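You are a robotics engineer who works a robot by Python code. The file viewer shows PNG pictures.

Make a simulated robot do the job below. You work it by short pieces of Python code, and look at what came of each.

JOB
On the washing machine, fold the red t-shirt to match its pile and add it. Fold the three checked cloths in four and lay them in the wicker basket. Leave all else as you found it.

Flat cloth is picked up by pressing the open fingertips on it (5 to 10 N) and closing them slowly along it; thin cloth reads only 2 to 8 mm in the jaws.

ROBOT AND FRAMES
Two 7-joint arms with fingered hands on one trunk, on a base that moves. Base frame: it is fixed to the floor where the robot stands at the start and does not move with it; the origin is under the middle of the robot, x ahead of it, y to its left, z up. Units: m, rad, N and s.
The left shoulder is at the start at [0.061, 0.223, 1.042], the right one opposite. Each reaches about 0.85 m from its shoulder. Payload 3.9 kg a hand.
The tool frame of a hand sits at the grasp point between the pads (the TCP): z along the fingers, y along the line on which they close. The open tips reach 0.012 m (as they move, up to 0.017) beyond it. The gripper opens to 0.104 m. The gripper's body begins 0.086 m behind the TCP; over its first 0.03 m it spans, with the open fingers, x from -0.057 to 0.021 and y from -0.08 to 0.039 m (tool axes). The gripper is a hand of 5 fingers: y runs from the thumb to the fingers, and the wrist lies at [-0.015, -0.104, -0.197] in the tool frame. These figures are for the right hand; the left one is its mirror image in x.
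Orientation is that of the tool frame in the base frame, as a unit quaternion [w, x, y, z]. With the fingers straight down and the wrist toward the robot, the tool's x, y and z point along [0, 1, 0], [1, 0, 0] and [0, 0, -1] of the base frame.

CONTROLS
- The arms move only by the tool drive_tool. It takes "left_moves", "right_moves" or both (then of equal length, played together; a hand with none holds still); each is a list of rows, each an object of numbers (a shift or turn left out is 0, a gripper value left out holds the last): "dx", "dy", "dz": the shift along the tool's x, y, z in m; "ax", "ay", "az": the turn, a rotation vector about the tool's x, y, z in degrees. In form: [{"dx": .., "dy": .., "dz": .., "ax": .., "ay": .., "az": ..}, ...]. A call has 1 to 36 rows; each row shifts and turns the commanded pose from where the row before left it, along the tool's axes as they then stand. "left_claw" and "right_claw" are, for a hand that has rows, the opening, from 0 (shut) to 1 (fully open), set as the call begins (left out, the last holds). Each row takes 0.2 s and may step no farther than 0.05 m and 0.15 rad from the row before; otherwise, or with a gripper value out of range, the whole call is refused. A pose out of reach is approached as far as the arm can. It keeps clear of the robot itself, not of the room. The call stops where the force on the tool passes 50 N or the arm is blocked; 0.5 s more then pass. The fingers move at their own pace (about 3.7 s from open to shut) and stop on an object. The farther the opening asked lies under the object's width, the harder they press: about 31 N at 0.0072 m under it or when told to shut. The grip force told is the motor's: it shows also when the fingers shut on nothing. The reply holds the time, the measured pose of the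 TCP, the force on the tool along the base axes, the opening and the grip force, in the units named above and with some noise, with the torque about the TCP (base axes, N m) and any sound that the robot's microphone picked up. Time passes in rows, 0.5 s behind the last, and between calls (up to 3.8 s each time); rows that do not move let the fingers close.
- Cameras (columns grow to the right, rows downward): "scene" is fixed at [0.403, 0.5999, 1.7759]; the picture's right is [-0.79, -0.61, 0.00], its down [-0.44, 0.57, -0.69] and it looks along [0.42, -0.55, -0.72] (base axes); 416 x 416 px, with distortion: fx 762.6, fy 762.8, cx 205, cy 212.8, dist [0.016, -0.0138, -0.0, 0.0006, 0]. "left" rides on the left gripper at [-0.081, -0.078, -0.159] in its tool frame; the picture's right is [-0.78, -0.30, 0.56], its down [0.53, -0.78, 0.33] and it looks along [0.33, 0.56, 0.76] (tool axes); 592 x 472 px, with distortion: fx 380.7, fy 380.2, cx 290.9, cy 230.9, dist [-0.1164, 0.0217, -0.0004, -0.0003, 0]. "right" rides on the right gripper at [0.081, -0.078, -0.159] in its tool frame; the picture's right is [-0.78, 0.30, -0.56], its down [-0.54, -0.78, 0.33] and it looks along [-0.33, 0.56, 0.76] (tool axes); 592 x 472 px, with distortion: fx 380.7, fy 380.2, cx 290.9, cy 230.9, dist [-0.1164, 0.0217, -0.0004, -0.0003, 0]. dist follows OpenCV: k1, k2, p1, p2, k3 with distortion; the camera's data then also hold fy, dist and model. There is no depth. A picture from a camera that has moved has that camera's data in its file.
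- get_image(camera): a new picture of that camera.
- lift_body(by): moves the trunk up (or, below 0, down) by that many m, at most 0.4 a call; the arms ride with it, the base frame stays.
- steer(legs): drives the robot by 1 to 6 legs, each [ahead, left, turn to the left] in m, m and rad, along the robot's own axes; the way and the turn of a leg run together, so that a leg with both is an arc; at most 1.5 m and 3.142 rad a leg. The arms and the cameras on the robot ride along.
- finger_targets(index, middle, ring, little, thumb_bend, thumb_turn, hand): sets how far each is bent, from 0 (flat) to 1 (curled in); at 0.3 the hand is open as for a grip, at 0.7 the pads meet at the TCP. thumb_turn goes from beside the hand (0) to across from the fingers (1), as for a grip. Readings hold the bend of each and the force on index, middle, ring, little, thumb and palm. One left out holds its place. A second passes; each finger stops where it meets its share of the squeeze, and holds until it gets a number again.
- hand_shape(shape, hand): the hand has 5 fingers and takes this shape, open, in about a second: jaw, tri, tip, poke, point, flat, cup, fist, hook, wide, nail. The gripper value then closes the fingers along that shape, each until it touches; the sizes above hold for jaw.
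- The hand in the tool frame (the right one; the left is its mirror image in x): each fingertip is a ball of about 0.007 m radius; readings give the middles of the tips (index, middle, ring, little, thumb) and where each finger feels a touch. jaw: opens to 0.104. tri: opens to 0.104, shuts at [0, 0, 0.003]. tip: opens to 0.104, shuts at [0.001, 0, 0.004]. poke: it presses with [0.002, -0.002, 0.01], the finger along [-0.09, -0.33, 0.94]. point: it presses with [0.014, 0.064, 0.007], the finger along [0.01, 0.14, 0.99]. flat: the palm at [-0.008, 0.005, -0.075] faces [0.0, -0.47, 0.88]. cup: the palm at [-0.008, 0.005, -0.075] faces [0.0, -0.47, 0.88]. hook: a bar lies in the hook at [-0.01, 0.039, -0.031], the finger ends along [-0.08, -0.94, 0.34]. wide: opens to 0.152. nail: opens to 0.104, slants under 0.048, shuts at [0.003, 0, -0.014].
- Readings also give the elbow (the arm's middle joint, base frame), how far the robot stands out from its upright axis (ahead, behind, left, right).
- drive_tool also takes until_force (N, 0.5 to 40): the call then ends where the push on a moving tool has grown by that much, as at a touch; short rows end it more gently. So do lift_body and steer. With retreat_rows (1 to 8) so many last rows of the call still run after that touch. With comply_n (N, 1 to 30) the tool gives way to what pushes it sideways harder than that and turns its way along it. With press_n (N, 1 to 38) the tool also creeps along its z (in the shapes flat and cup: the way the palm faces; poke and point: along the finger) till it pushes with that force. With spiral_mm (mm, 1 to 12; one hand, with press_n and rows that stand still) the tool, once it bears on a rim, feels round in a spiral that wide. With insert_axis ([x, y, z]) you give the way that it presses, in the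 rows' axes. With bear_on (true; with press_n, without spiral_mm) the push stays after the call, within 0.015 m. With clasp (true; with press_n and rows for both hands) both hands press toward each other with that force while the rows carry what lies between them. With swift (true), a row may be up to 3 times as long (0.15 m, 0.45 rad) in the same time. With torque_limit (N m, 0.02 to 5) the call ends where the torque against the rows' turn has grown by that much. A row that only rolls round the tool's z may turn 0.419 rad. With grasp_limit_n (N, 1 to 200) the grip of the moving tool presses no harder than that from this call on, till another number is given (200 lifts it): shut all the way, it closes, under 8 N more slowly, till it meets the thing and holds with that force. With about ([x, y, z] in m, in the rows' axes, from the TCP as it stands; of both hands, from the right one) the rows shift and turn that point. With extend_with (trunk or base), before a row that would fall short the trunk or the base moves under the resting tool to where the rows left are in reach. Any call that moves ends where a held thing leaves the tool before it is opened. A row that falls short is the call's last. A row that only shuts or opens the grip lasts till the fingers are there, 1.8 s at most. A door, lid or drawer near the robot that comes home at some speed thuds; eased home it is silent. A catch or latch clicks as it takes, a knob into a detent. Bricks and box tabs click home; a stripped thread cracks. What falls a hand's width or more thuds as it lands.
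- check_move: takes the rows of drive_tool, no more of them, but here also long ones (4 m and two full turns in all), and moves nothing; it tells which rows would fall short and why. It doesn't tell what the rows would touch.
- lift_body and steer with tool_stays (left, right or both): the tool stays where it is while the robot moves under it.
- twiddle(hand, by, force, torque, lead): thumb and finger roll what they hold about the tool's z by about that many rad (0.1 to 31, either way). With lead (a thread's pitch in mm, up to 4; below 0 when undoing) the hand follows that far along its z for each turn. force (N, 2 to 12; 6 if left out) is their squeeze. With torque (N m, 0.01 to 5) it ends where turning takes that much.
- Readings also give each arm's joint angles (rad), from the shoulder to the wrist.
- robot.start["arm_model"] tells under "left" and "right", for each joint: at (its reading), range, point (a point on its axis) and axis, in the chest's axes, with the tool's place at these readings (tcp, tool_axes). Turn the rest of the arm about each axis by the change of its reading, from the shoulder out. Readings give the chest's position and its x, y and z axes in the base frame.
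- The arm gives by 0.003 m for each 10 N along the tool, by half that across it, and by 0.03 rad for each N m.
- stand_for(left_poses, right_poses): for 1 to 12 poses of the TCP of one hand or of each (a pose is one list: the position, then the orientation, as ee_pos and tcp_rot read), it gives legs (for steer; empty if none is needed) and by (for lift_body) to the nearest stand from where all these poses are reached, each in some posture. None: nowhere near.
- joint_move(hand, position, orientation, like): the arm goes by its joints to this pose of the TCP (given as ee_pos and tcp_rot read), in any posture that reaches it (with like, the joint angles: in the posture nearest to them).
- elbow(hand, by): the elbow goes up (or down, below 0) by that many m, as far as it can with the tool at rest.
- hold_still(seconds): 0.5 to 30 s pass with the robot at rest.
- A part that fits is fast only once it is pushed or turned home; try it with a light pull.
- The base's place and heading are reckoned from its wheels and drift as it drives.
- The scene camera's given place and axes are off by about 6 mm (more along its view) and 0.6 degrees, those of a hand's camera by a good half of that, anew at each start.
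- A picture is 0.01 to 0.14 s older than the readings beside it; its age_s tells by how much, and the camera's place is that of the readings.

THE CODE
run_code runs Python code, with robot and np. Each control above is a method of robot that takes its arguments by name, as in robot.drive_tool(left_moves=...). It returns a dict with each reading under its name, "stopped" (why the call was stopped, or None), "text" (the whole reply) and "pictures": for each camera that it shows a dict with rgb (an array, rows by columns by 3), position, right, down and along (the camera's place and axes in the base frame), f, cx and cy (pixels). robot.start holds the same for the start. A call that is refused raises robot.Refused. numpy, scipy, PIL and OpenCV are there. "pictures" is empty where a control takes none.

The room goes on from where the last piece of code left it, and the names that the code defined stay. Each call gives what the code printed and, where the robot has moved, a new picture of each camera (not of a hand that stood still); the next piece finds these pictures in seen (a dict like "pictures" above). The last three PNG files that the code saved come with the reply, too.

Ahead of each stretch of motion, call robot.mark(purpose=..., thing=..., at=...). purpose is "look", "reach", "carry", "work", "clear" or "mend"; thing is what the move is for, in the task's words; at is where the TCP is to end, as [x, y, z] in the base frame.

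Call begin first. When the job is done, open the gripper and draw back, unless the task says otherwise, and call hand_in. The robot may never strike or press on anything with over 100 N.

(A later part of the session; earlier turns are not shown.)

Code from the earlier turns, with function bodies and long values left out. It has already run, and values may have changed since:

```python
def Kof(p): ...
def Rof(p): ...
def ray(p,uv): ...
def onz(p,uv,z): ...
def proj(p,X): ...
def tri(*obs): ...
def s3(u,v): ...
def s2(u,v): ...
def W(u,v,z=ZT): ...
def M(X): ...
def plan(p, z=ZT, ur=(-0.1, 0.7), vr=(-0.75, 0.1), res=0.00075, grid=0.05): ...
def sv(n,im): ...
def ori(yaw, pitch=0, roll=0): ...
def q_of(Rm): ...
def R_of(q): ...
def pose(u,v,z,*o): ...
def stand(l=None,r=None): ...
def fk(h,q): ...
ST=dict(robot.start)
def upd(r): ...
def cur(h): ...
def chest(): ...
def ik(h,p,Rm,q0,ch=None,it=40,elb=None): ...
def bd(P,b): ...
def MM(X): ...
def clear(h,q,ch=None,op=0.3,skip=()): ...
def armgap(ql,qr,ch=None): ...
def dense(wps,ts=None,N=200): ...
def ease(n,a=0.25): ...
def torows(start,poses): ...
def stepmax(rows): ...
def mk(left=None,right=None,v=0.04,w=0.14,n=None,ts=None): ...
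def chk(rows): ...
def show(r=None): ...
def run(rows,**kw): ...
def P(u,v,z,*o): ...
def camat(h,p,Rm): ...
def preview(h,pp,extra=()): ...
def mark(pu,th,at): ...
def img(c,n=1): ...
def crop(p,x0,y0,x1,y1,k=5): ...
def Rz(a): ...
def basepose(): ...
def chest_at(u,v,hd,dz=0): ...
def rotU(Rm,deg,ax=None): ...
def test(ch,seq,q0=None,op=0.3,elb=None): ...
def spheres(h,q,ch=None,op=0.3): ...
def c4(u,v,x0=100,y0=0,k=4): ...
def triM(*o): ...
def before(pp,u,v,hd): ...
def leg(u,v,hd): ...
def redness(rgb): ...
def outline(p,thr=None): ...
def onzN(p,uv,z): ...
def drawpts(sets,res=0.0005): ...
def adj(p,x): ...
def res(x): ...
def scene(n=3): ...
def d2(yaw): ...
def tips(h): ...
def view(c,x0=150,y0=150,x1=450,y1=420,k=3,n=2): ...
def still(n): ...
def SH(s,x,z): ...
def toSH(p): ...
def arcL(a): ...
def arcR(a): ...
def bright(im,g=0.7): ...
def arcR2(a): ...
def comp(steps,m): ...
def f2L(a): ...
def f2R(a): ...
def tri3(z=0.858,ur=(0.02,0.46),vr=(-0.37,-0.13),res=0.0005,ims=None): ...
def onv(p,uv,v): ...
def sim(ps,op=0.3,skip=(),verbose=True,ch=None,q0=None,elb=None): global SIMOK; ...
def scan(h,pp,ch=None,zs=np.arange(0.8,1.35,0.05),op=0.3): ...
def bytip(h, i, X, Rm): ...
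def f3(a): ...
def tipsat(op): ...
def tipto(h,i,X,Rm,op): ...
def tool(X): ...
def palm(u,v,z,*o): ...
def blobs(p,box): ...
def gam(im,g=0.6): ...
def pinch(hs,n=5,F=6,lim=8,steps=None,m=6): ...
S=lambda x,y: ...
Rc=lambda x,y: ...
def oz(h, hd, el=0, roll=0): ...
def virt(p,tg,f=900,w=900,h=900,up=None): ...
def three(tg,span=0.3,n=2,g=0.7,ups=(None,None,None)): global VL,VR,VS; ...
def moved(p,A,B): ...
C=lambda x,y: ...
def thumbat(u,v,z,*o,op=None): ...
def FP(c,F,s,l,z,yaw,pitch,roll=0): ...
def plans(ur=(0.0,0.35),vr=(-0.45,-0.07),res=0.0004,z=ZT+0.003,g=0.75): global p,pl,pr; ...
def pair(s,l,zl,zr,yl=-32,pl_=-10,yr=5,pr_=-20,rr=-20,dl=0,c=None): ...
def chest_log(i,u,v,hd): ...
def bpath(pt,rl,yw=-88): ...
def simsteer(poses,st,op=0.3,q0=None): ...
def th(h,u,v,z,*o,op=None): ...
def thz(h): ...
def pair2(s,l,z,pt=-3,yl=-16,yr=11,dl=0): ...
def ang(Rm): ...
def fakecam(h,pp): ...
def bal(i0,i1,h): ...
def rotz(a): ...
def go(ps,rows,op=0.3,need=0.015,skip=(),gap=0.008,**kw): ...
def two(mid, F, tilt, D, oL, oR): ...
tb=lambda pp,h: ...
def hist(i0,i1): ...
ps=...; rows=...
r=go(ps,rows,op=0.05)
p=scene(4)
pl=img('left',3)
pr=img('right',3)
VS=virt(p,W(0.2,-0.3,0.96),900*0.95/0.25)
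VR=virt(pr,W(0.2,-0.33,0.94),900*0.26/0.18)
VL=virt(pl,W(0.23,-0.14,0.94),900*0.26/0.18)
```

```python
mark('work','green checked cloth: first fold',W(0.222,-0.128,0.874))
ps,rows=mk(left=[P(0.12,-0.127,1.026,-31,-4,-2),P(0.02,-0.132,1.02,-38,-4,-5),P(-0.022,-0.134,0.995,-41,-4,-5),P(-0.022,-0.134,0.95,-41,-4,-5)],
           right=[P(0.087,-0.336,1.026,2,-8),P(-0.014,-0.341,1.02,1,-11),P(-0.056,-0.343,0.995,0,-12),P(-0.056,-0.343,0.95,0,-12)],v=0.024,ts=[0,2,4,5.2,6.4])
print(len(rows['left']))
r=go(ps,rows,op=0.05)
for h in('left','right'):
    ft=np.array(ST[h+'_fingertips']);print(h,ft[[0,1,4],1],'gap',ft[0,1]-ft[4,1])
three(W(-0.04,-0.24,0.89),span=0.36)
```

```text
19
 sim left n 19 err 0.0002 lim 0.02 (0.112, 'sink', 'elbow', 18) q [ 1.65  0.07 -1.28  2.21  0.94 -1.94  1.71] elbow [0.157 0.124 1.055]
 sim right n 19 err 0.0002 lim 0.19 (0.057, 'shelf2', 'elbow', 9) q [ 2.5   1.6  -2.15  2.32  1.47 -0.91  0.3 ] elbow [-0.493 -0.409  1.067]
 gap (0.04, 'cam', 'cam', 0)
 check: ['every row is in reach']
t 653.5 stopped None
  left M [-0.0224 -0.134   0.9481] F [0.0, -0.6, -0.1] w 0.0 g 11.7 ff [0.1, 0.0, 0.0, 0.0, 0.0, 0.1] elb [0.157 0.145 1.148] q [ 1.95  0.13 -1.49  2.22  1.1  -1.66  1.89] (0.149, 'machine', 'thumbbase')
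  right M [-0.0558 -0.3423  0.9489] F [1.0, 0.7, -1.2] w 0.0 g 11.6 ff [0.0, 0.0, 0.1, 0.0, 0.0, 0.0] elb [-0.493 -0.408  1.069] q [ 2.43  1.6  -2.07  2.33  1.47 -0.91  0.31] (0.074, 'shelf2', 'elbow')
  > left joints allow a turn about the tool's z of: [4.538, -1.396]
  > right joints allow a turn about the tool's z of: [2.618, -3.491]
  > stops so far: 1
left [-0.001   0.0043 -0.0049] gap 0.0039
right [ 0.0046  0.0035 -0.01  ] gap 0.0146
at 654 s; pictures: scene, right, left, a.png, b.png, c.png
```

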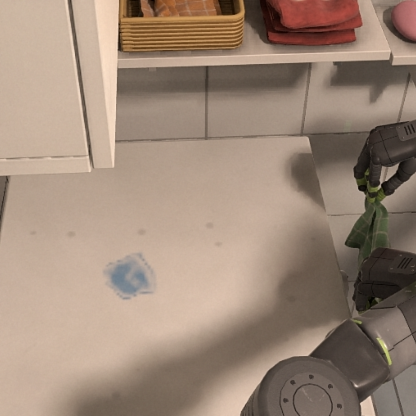

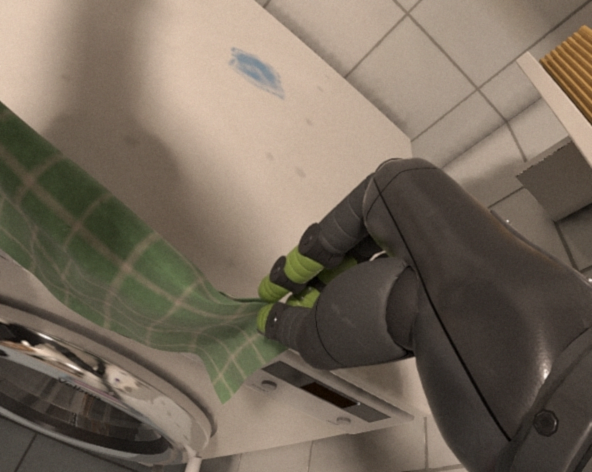

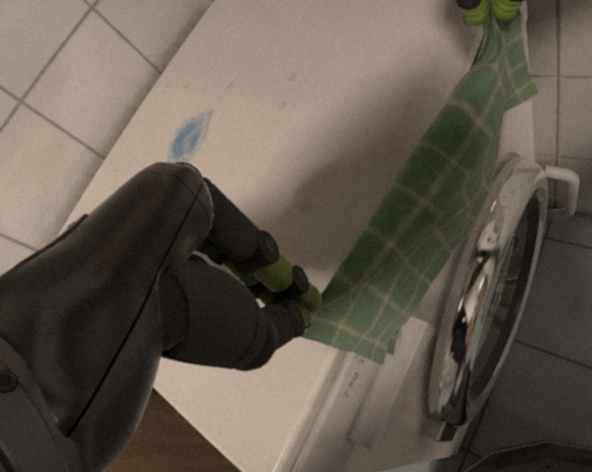

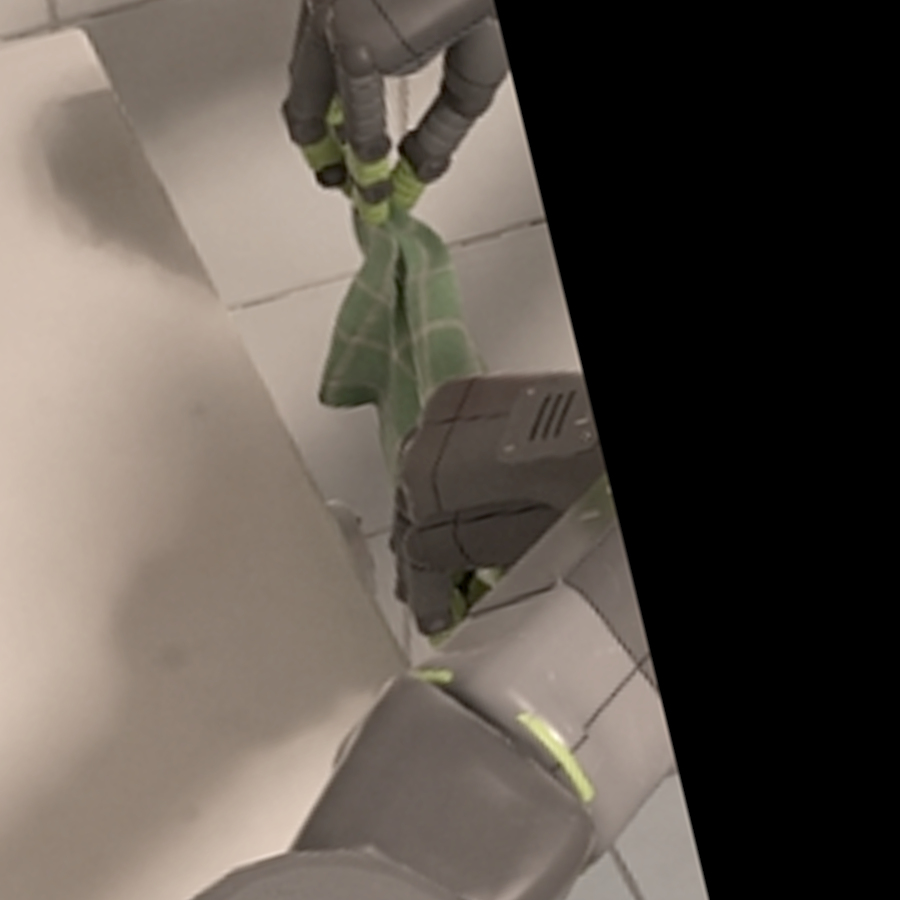

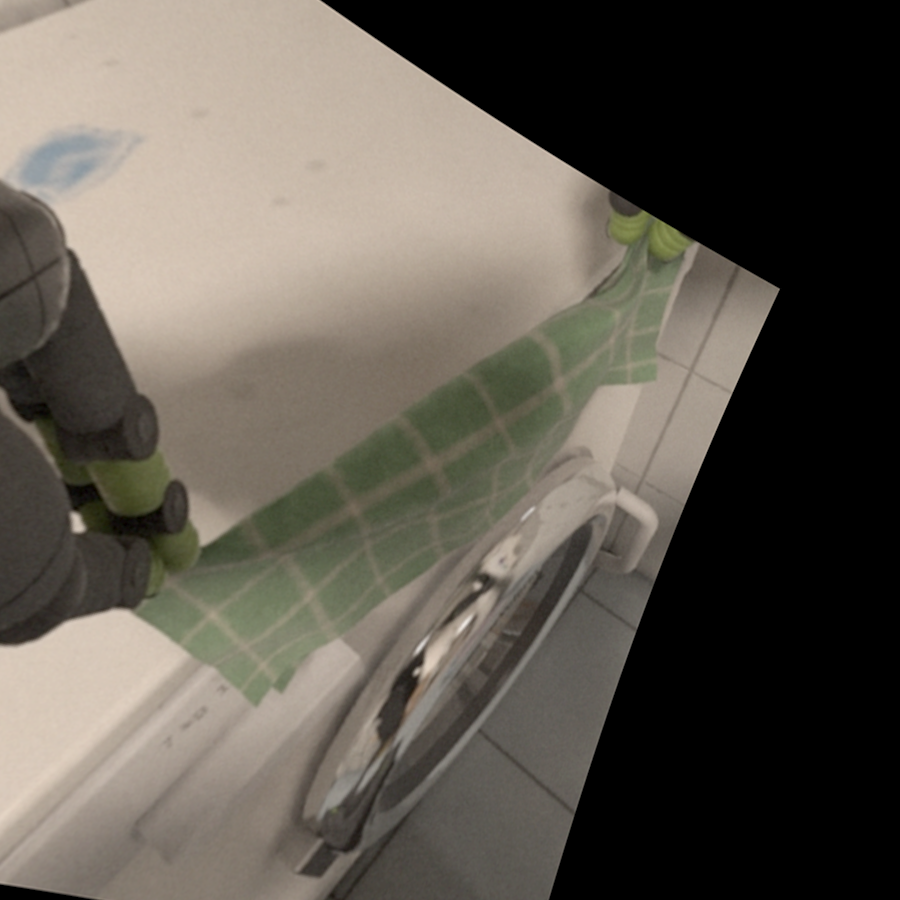

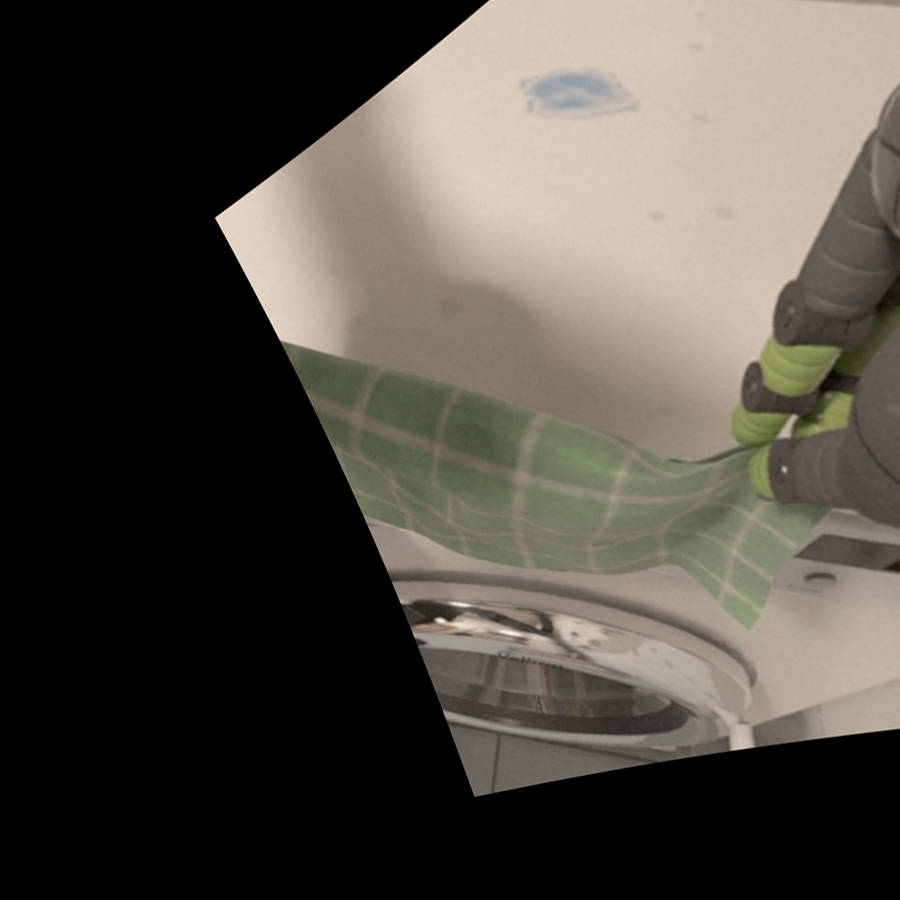

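```python
p=scene(8)
VS=virt(p,W(-0.045,-0.335,0.89),900*1.1/0.16);sv('a.png',bright(VS['rgb'],0.7))
pl=img('left',3)
VL=virt(pl,W(-0.05,-0.33,0.90),900*0.3/0.18);sv('b.png',bright(VL['rgb'],0.7))
print(np.round(M(np.array(p['position'])),3),np.round(M(np.array(pl['position'])),3))
print(np.round(tips('right'),4),np.round(tips('left'),4))
for X in [(-0.056,-0.343,0.945),(-0.056,-0.343,0.82),(-0.056,-0.368,0.82),(-0.02,-0.343,0.82),(-0.056,-0.30,0.82)]:
    print(X,np.round(proj(VS,W(*X))))
```

```text
[0.262 0.498 1.775] [-0.136 -0.126  1.106]
[[-0.0501 -0.336   0.9448]
 [-0.0515 -0.3547  0.9457]
 [-0.0573 -0.3702  0.9477]
 [-0.0567 -0.3851  0.961 ]
 [-0.0648 -0.3426  0.9433]] [[-0.0272 -0.1382  0.9462]
 [-0.0119 -0.1293  0.9418]
 [-0.0039 -0.1132  0.9448]
 [ 0.0074 -0.1015  0.9565]
 [-0.0239 -0.1286  0.9457]]
(-0.056, -0.343, 0.945) [[488. 212.]]
(-0.056, -0.343, 0.82) [[486. 646.]]
(-0.056, -0.368, 0.82) [[445. 567.]]
(-0.02, -0.343, 0.82) [[325. 689.]]
(-0.056, -0.3, 0.82) [[558. 788.]]
at 654 s; pictures: a.png, b.png
```

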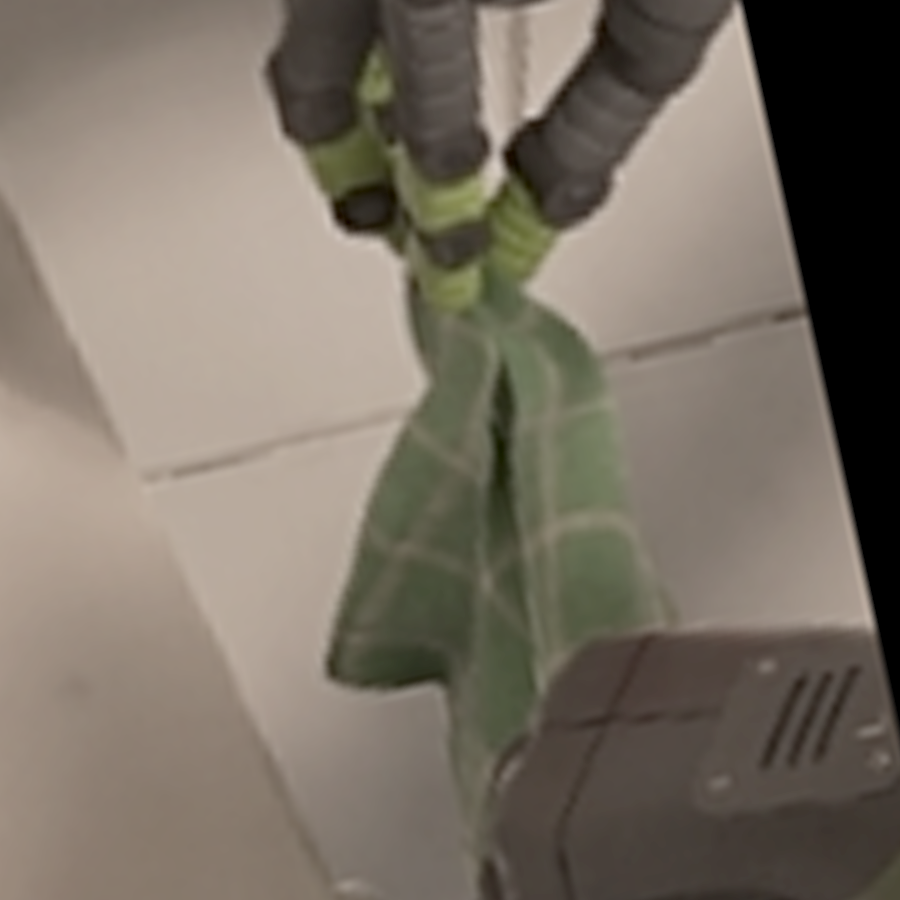

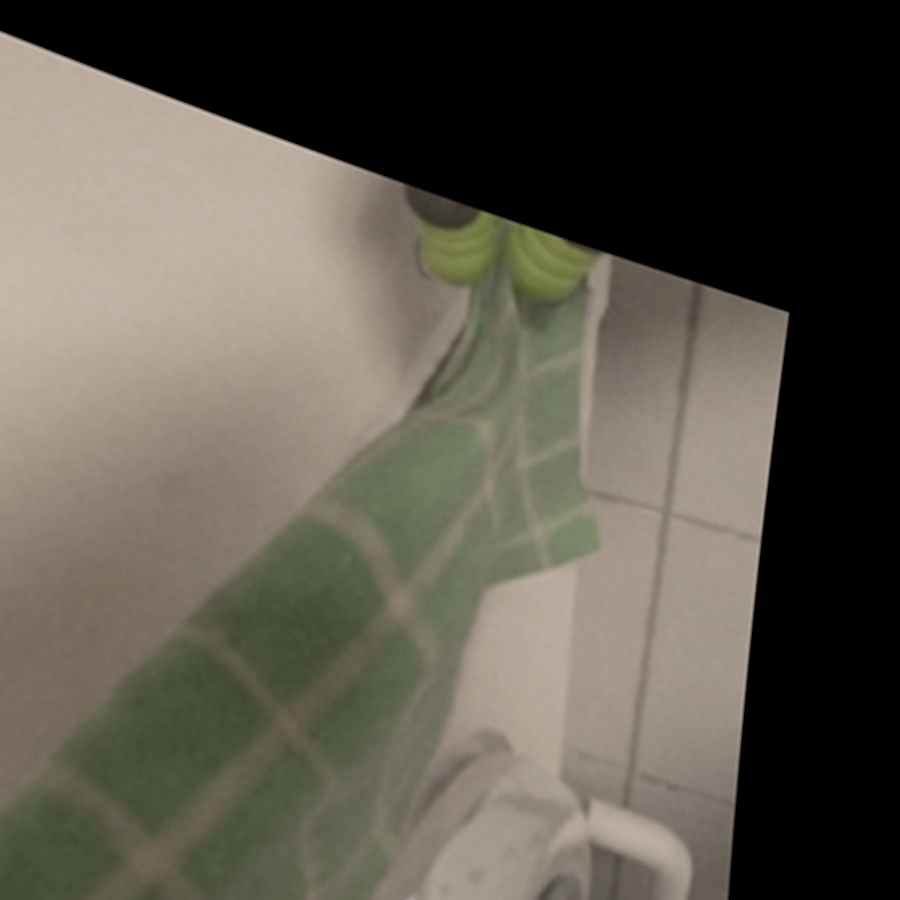

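```python
ps,rows=mk(left=[P(0.07,-0.137,0.932,-36,-3,-3),P(0.155,-0.14,0.908,-29,0,-1),P(0.222,-0.142,0.874,-24,2)],
           right=[P(0.036,-0.346,0.932,-1,-8),P(0.122,-0.349,0.908,-2,-2),P(0.19,-0.351,0.874,-2,2)],v=0.016)
print(len(rows['left']))
r=go(ps,rows,op=0.05)
for h in('left','right'):
    ft=np.array(ST[h+'_fingertips']);print(h,ft[[0,1,4],1],'gap',ft[0,1]-ft[4,1])
three(W(0.15,-0.25,0.86),span=0.36)
```

```text
21
 sim left n 21 err 0.0002 lim 0.30 (0.069, 'machine', 'thumbbase', 20) q [ 1.79  0.35 -1.66  1.65  1.04 -1.4   1.45] elbow [0.185 0.21  1.095]
 sim right n 21 err 0.0001 lim 0.20 (0.049, 'shelf2', 'elbow', 7) q [ 2.02  0.63 -2.06  1.41  1.68 -0.73  0.33] elbow [-0.201 -0.398  1.145]
 gap (0.027, 'cam', 'cam', 20)
 check: ['every row is in reach']
t 658.4 stopped None
  left M [ 0.2221 -0.1432  0.8732] F [0.3, -0.2, 0.1] w 0.0 g 11.6 ff [0.0, 0.0, 0.1, 0.1, 0.0, 0.0] elb [0.187 0.211 1.098] q [ 1.8   0.35 -1.67  1.66  1.04 -1.4   1.46] (0.07, 'machine', 'thumbbase')
  right M [ 0.1909 -0.35    0.8743] F [1.0, 0.4, -1.2] w 0.0 g 12.0 ff [0.0, 0.1, 0.0, 0.0, 0.0, 0.1] elb [-0.203 -0.4    1.144] q [ 2.02  0.64 -2.04  1.44  1.65 -0.74  0.35] (0.068, 'shelf1', 'fore')
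  > left joints allow a turn about the tool's z of: [2.618, -1.92]
  > right joints allow a turn about the tool's z of: [2.269, -1.222]
  > stops so far: 1
left [-0.001   0.0043 -0.0049] gap 0.0039
right [ 0.0046  0.0035 -0.01  ] gap 0.0146
at 658 s; pictures: scene, right, left, a.png, b.png, c.png
```

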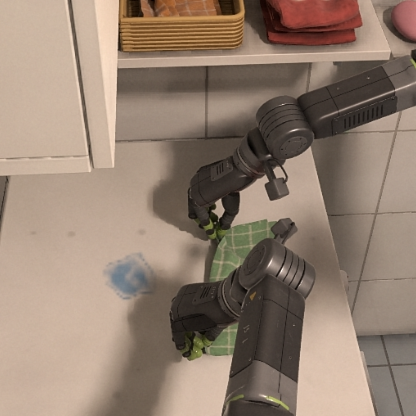

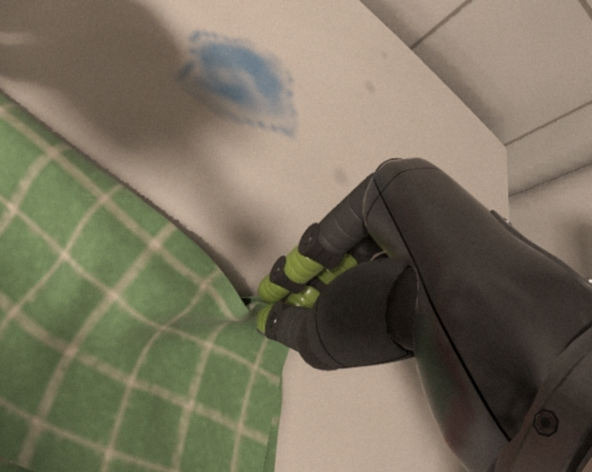

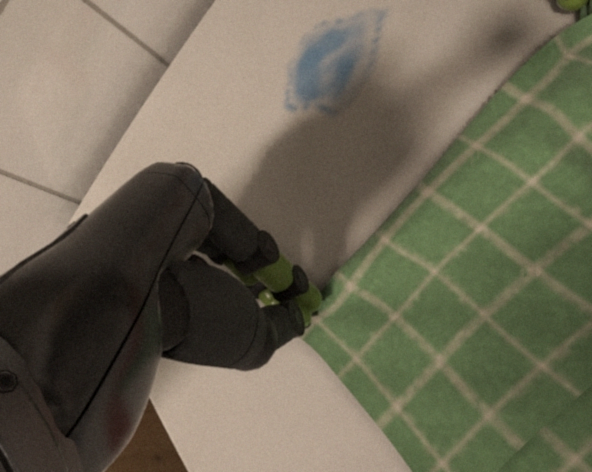

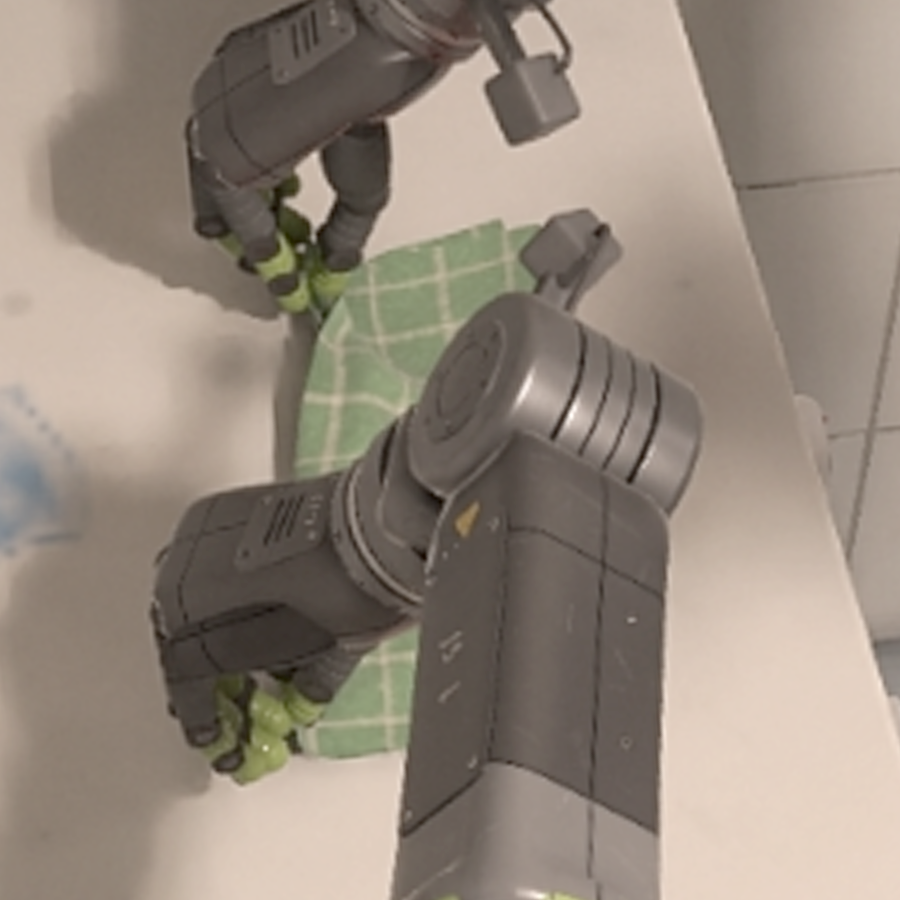

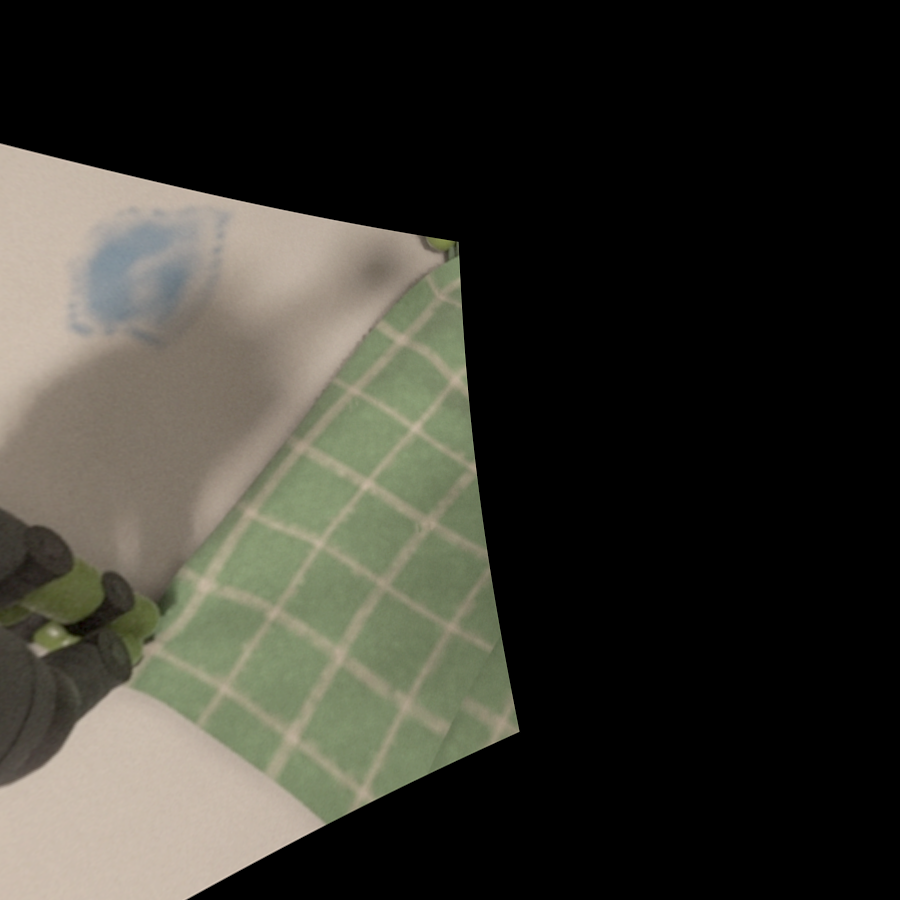

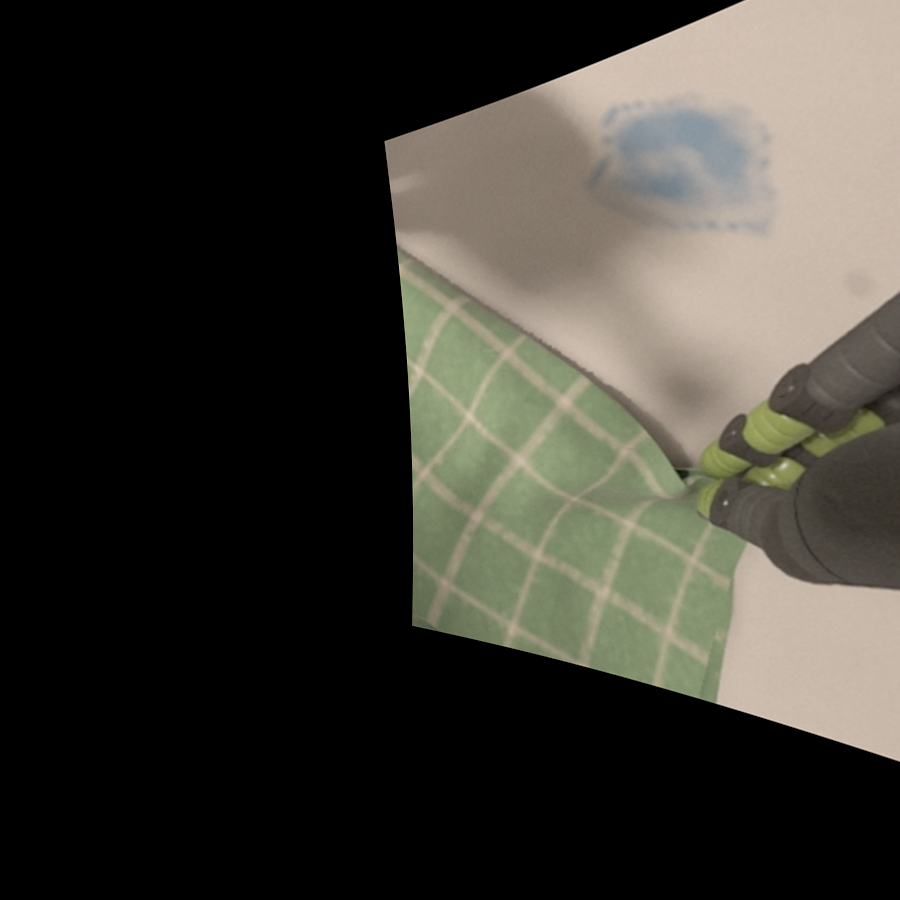

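```python
plans(ur=(0.0,0.28),vr=(-0.42,-0.08),res=0.0003)
```

```text
at 658 s; pictures: a.png, b.png, c.png
```

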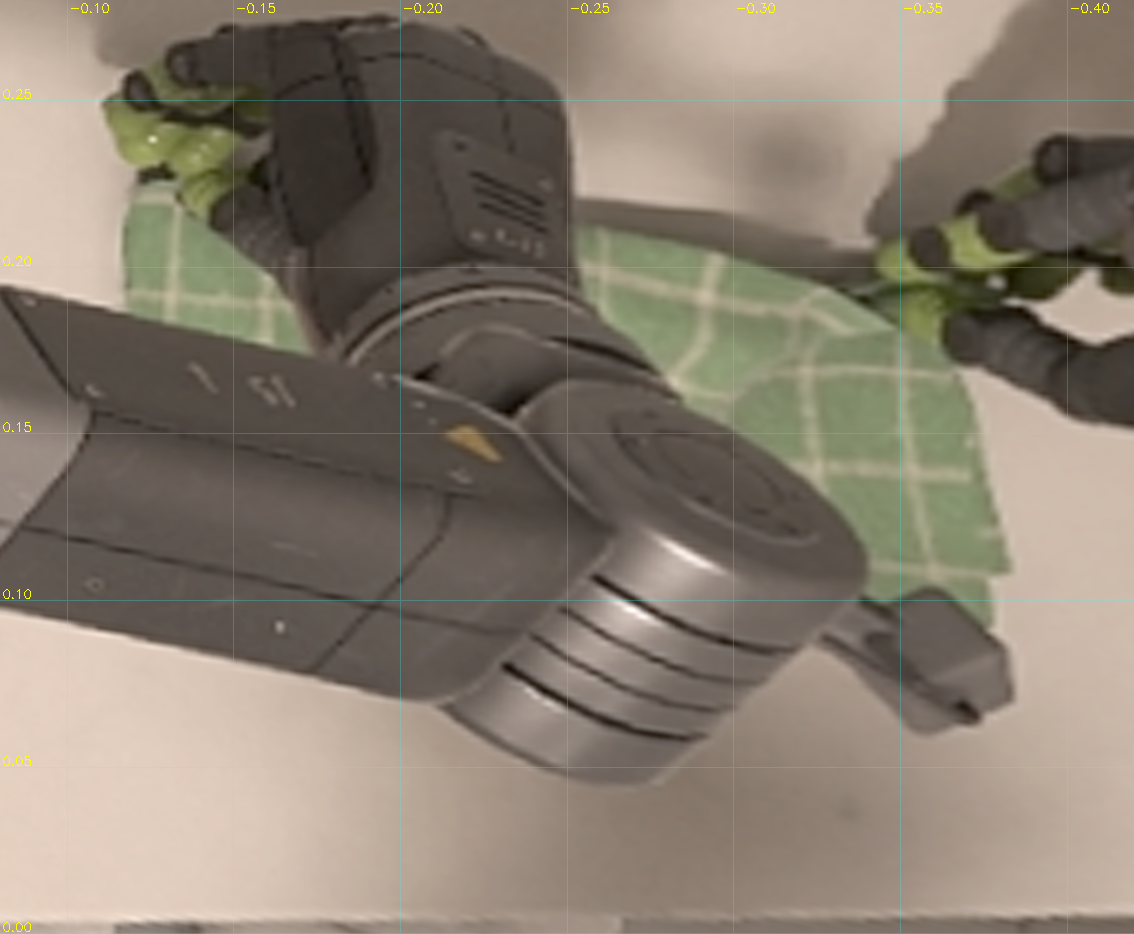

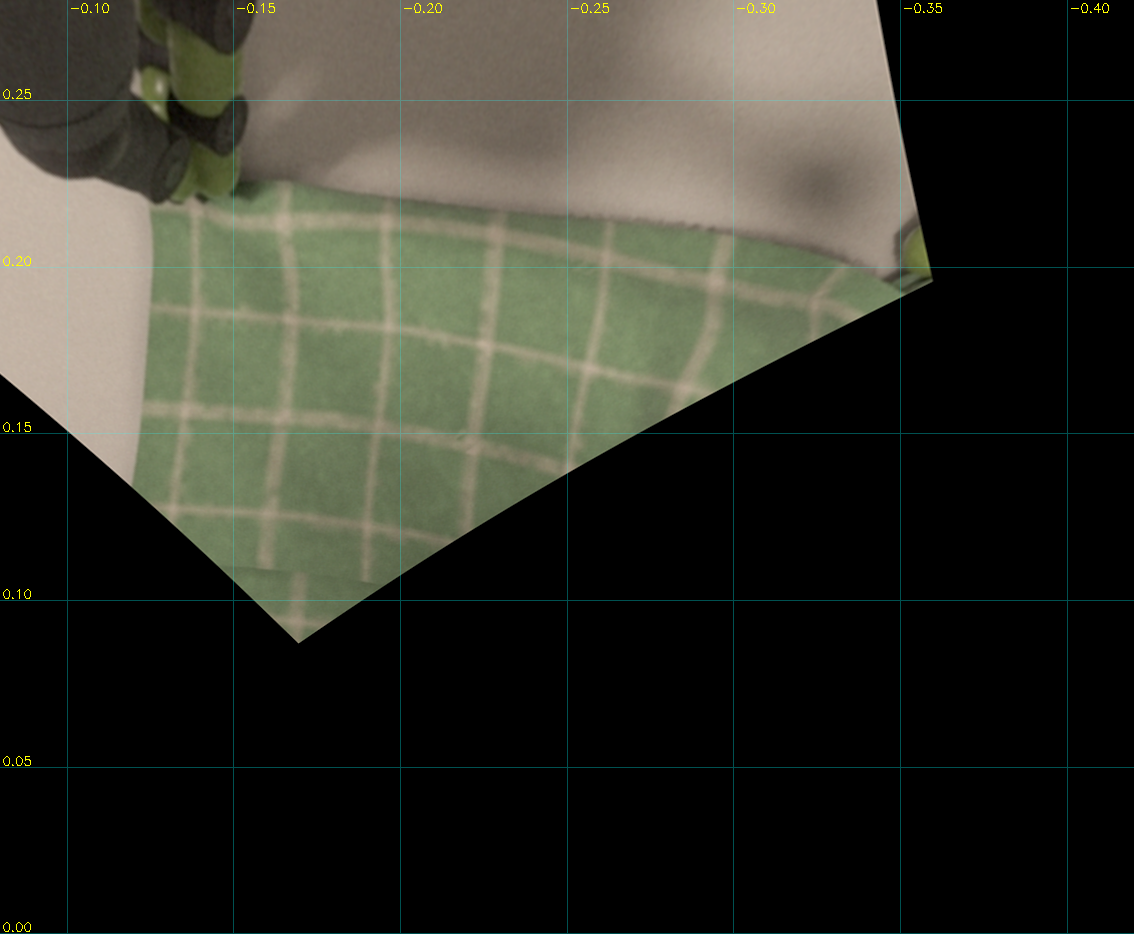

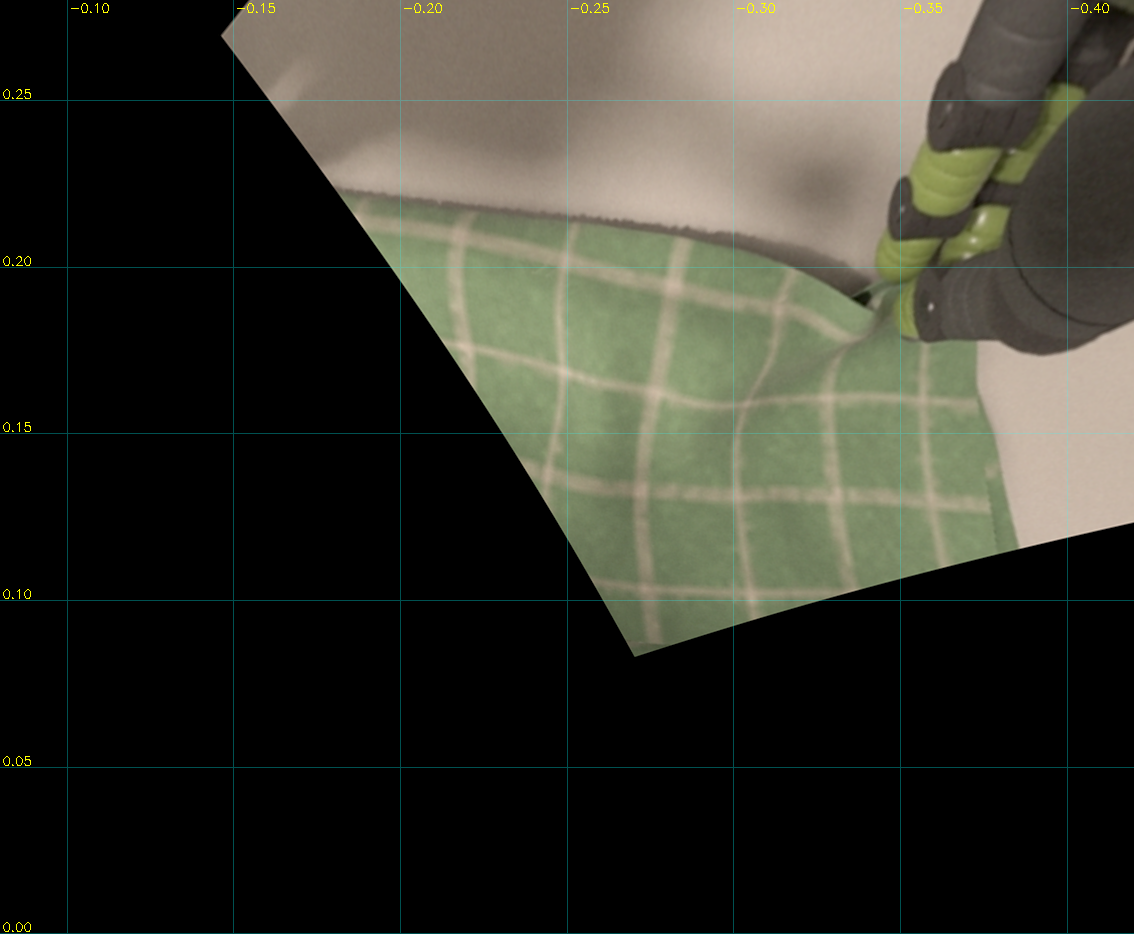

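```python
ps,rows=mk(left=[P(0.208,-0.143,0.871,-25,2),P(0.193,-0.144,0.871,-27,2)],v=0.006)
print(len(rows['left']))
r=go(ps,rows,op=0.05)
plans(ur=(0.0,0.28),vr=(-0.42,-0.08),res=0.0003)
```

```text
7
 sim left n 7 err 0.0000 lim 0.60 (0.066, 'machine', 'thumbbase', 2) q [ 1.8   0.34 -1.68  1.73  1.03 -1.41  1.49] elbow [0.186 0.207 1.097]
 gap (0.026, 'cam', 'cam', 0)
 check: ['every row is in reach']
t 660.1 stopped None
  left M [ 0.1926 -0.1434  0.8716] F [0.6, -0.1, 0.1] w 0.0 g 12.0 ff [0.1, 0.0, 0.0, 0.0, 0.0, 0.0] elb [0.186 0.209 1.097] q [ 1.8   0.35 -1.66  1.74  1.03 -1.42  1.49] (0.068, 'machine', 'thumbbase')
  right M [ 0.191  -0.3508  0.8739] F [0.9, 0.5, -1.2] w 0.0 g 11.7 ff [0.1, 0.1, 0.1, 0.1, 0.0, 0.0] elb [-0.202 -0.4    1.143] q [ 2.01  0.64 -2.04  1.43  1.66 -0.74  0.33] (0.068, 'shelf1', 'fore')
  > left joints allow a turn about the tool's z of: [2.793, -2.094]
  > stops so far: 1
at 660 s; pictures: scene, left, a.png, b.png, c.png
```

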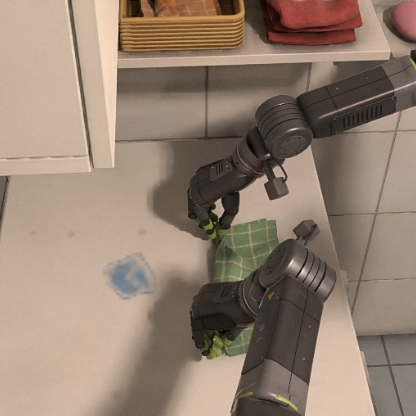

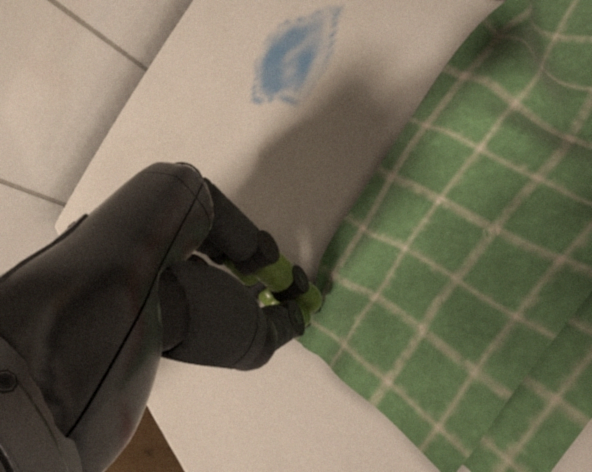

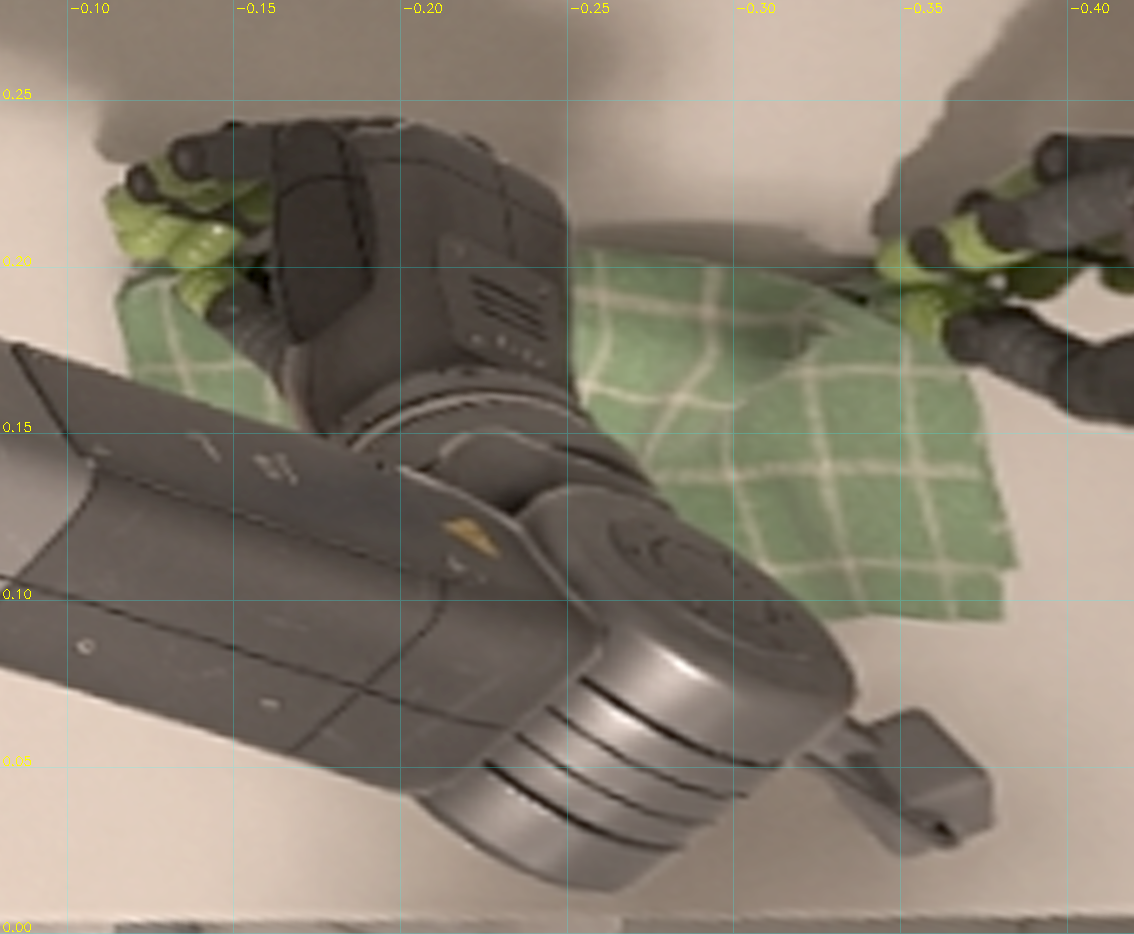

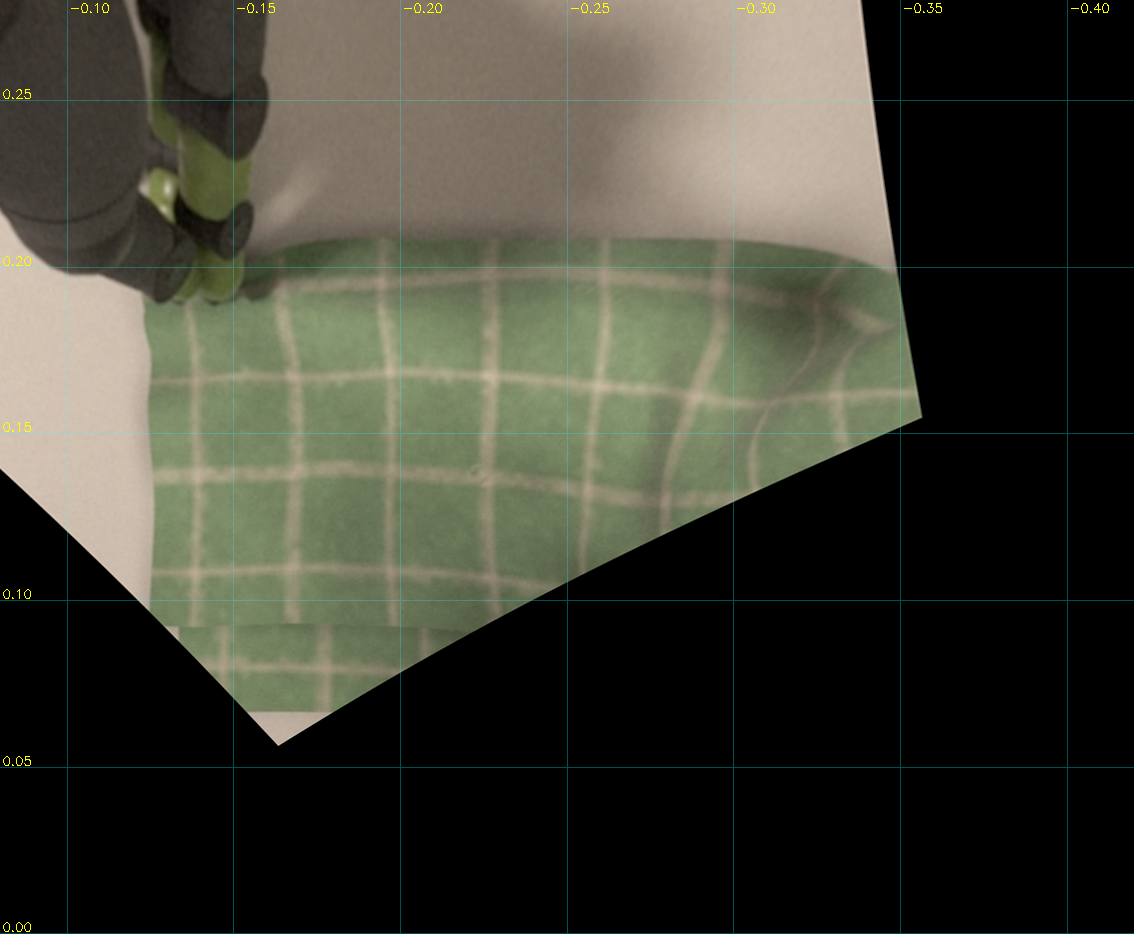

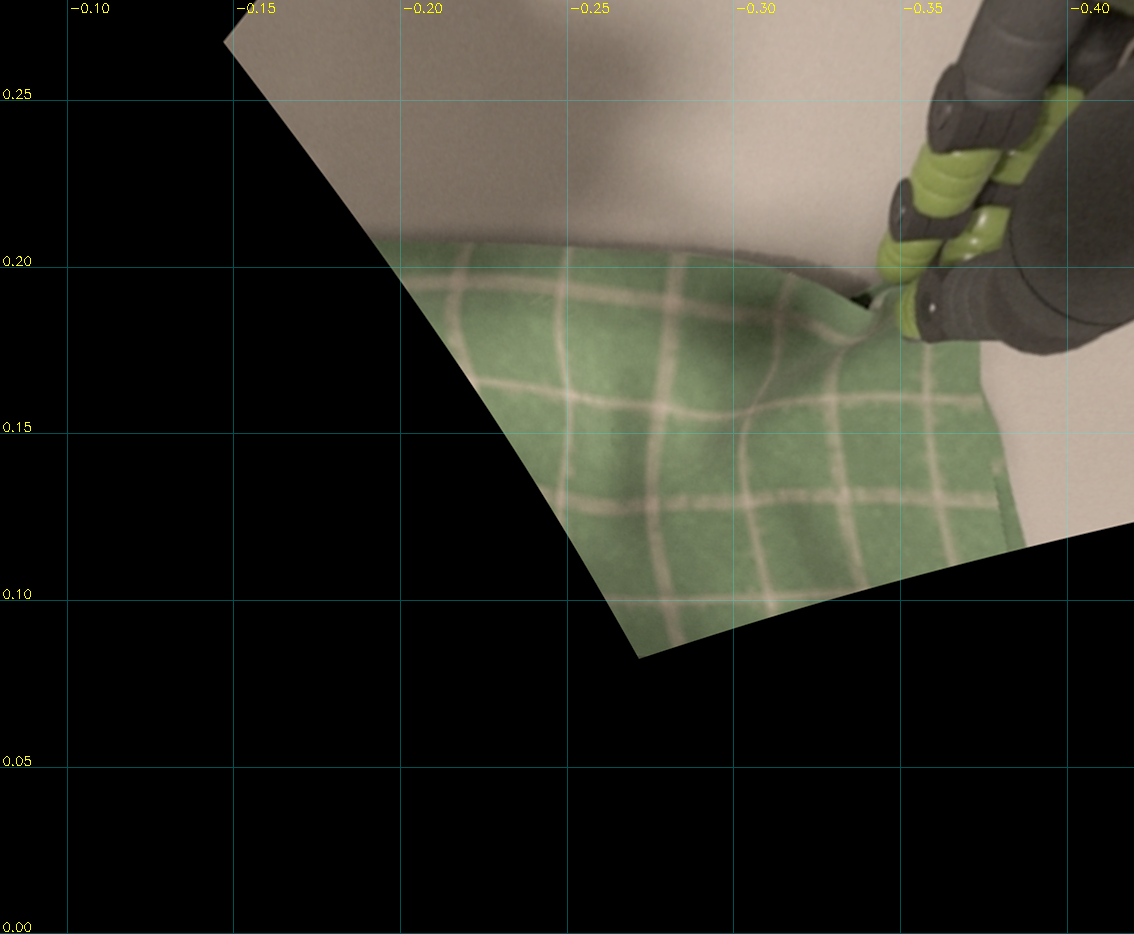

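```python
mark('clear','green checked cloth',W(0.2,-0.144,0.897))
ps,rows=mk(left=[P(0.194,-0.144,0.874,-27,2),P(0.2,-0.144,0.898,-28,1)],right=[P(0.192,-0.351,0.876,-2,2),P(0.196,-0.353,0.898,-3,0)],v=0.01,n=7,ts=[0,1,2])
r=go(ps,rows,op=0.3,left_claw=0.28,right_claw=0.28)
plans(ur=(0.0,0.28),vr=(-0.42,-0.08),res=0.0003)
```

```text
sim left n 8 err 0.0001 lim 0.59 (0.067, 'machine', 'thumbbase', 0) q [ 1.84  0.36 -1.64  1.73  1.06 -1.42  1.44] elbow [0.186 0.212 1.109]
 sim right n 8 err 0.0000 lim 0.53 (0.068, 'shelf1', 'fore', 0) q [ 2.04  0.64 -2.03  1.42  1.66 -0.75  0.35] elbow [-0.205 -0.4    1.15 ]
 gap (0.036, 'cam', 'cam', 0)
 check: ['every row is in reach']
t 663.0 stopped None
  left M [ 0.2002 -0.1443  0.8974] F [0.5, -0.4, -0.2] w 0.0299 g 0.1 ff [0.0, 0.0, 0.1, 0.0, 0.0, 0.0] elb [0.186 0.213 1.107] q [ 1.84  0.36 -1.63  1.74  1.06 -1.43  1.44] (0.093, 'machine', 'thumbbase')
  right M [ 0.1953 -0.3526  0.8988] F [1.4, 0.5, -1.3] w 0.0292 g 0.1 ff [0.0, 0.0, 0.0, 0.1, 0.0, 0.0] elb [-0.207 -0.398  1.156] q [ 2.07  0.64 -2.05  1.44  1.68 -0.74  0.35] (0.073, 'shelf1', 'fore')
  > left joints allow a turn about the tool's z of: [2.618, -2.094]
  > right joints allow a turn about the tool's z of: [2.269, -1.222]
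  > stops so far: 1
at 663 s; pictures: scene, right, left, a.png, b.png, c.png
```

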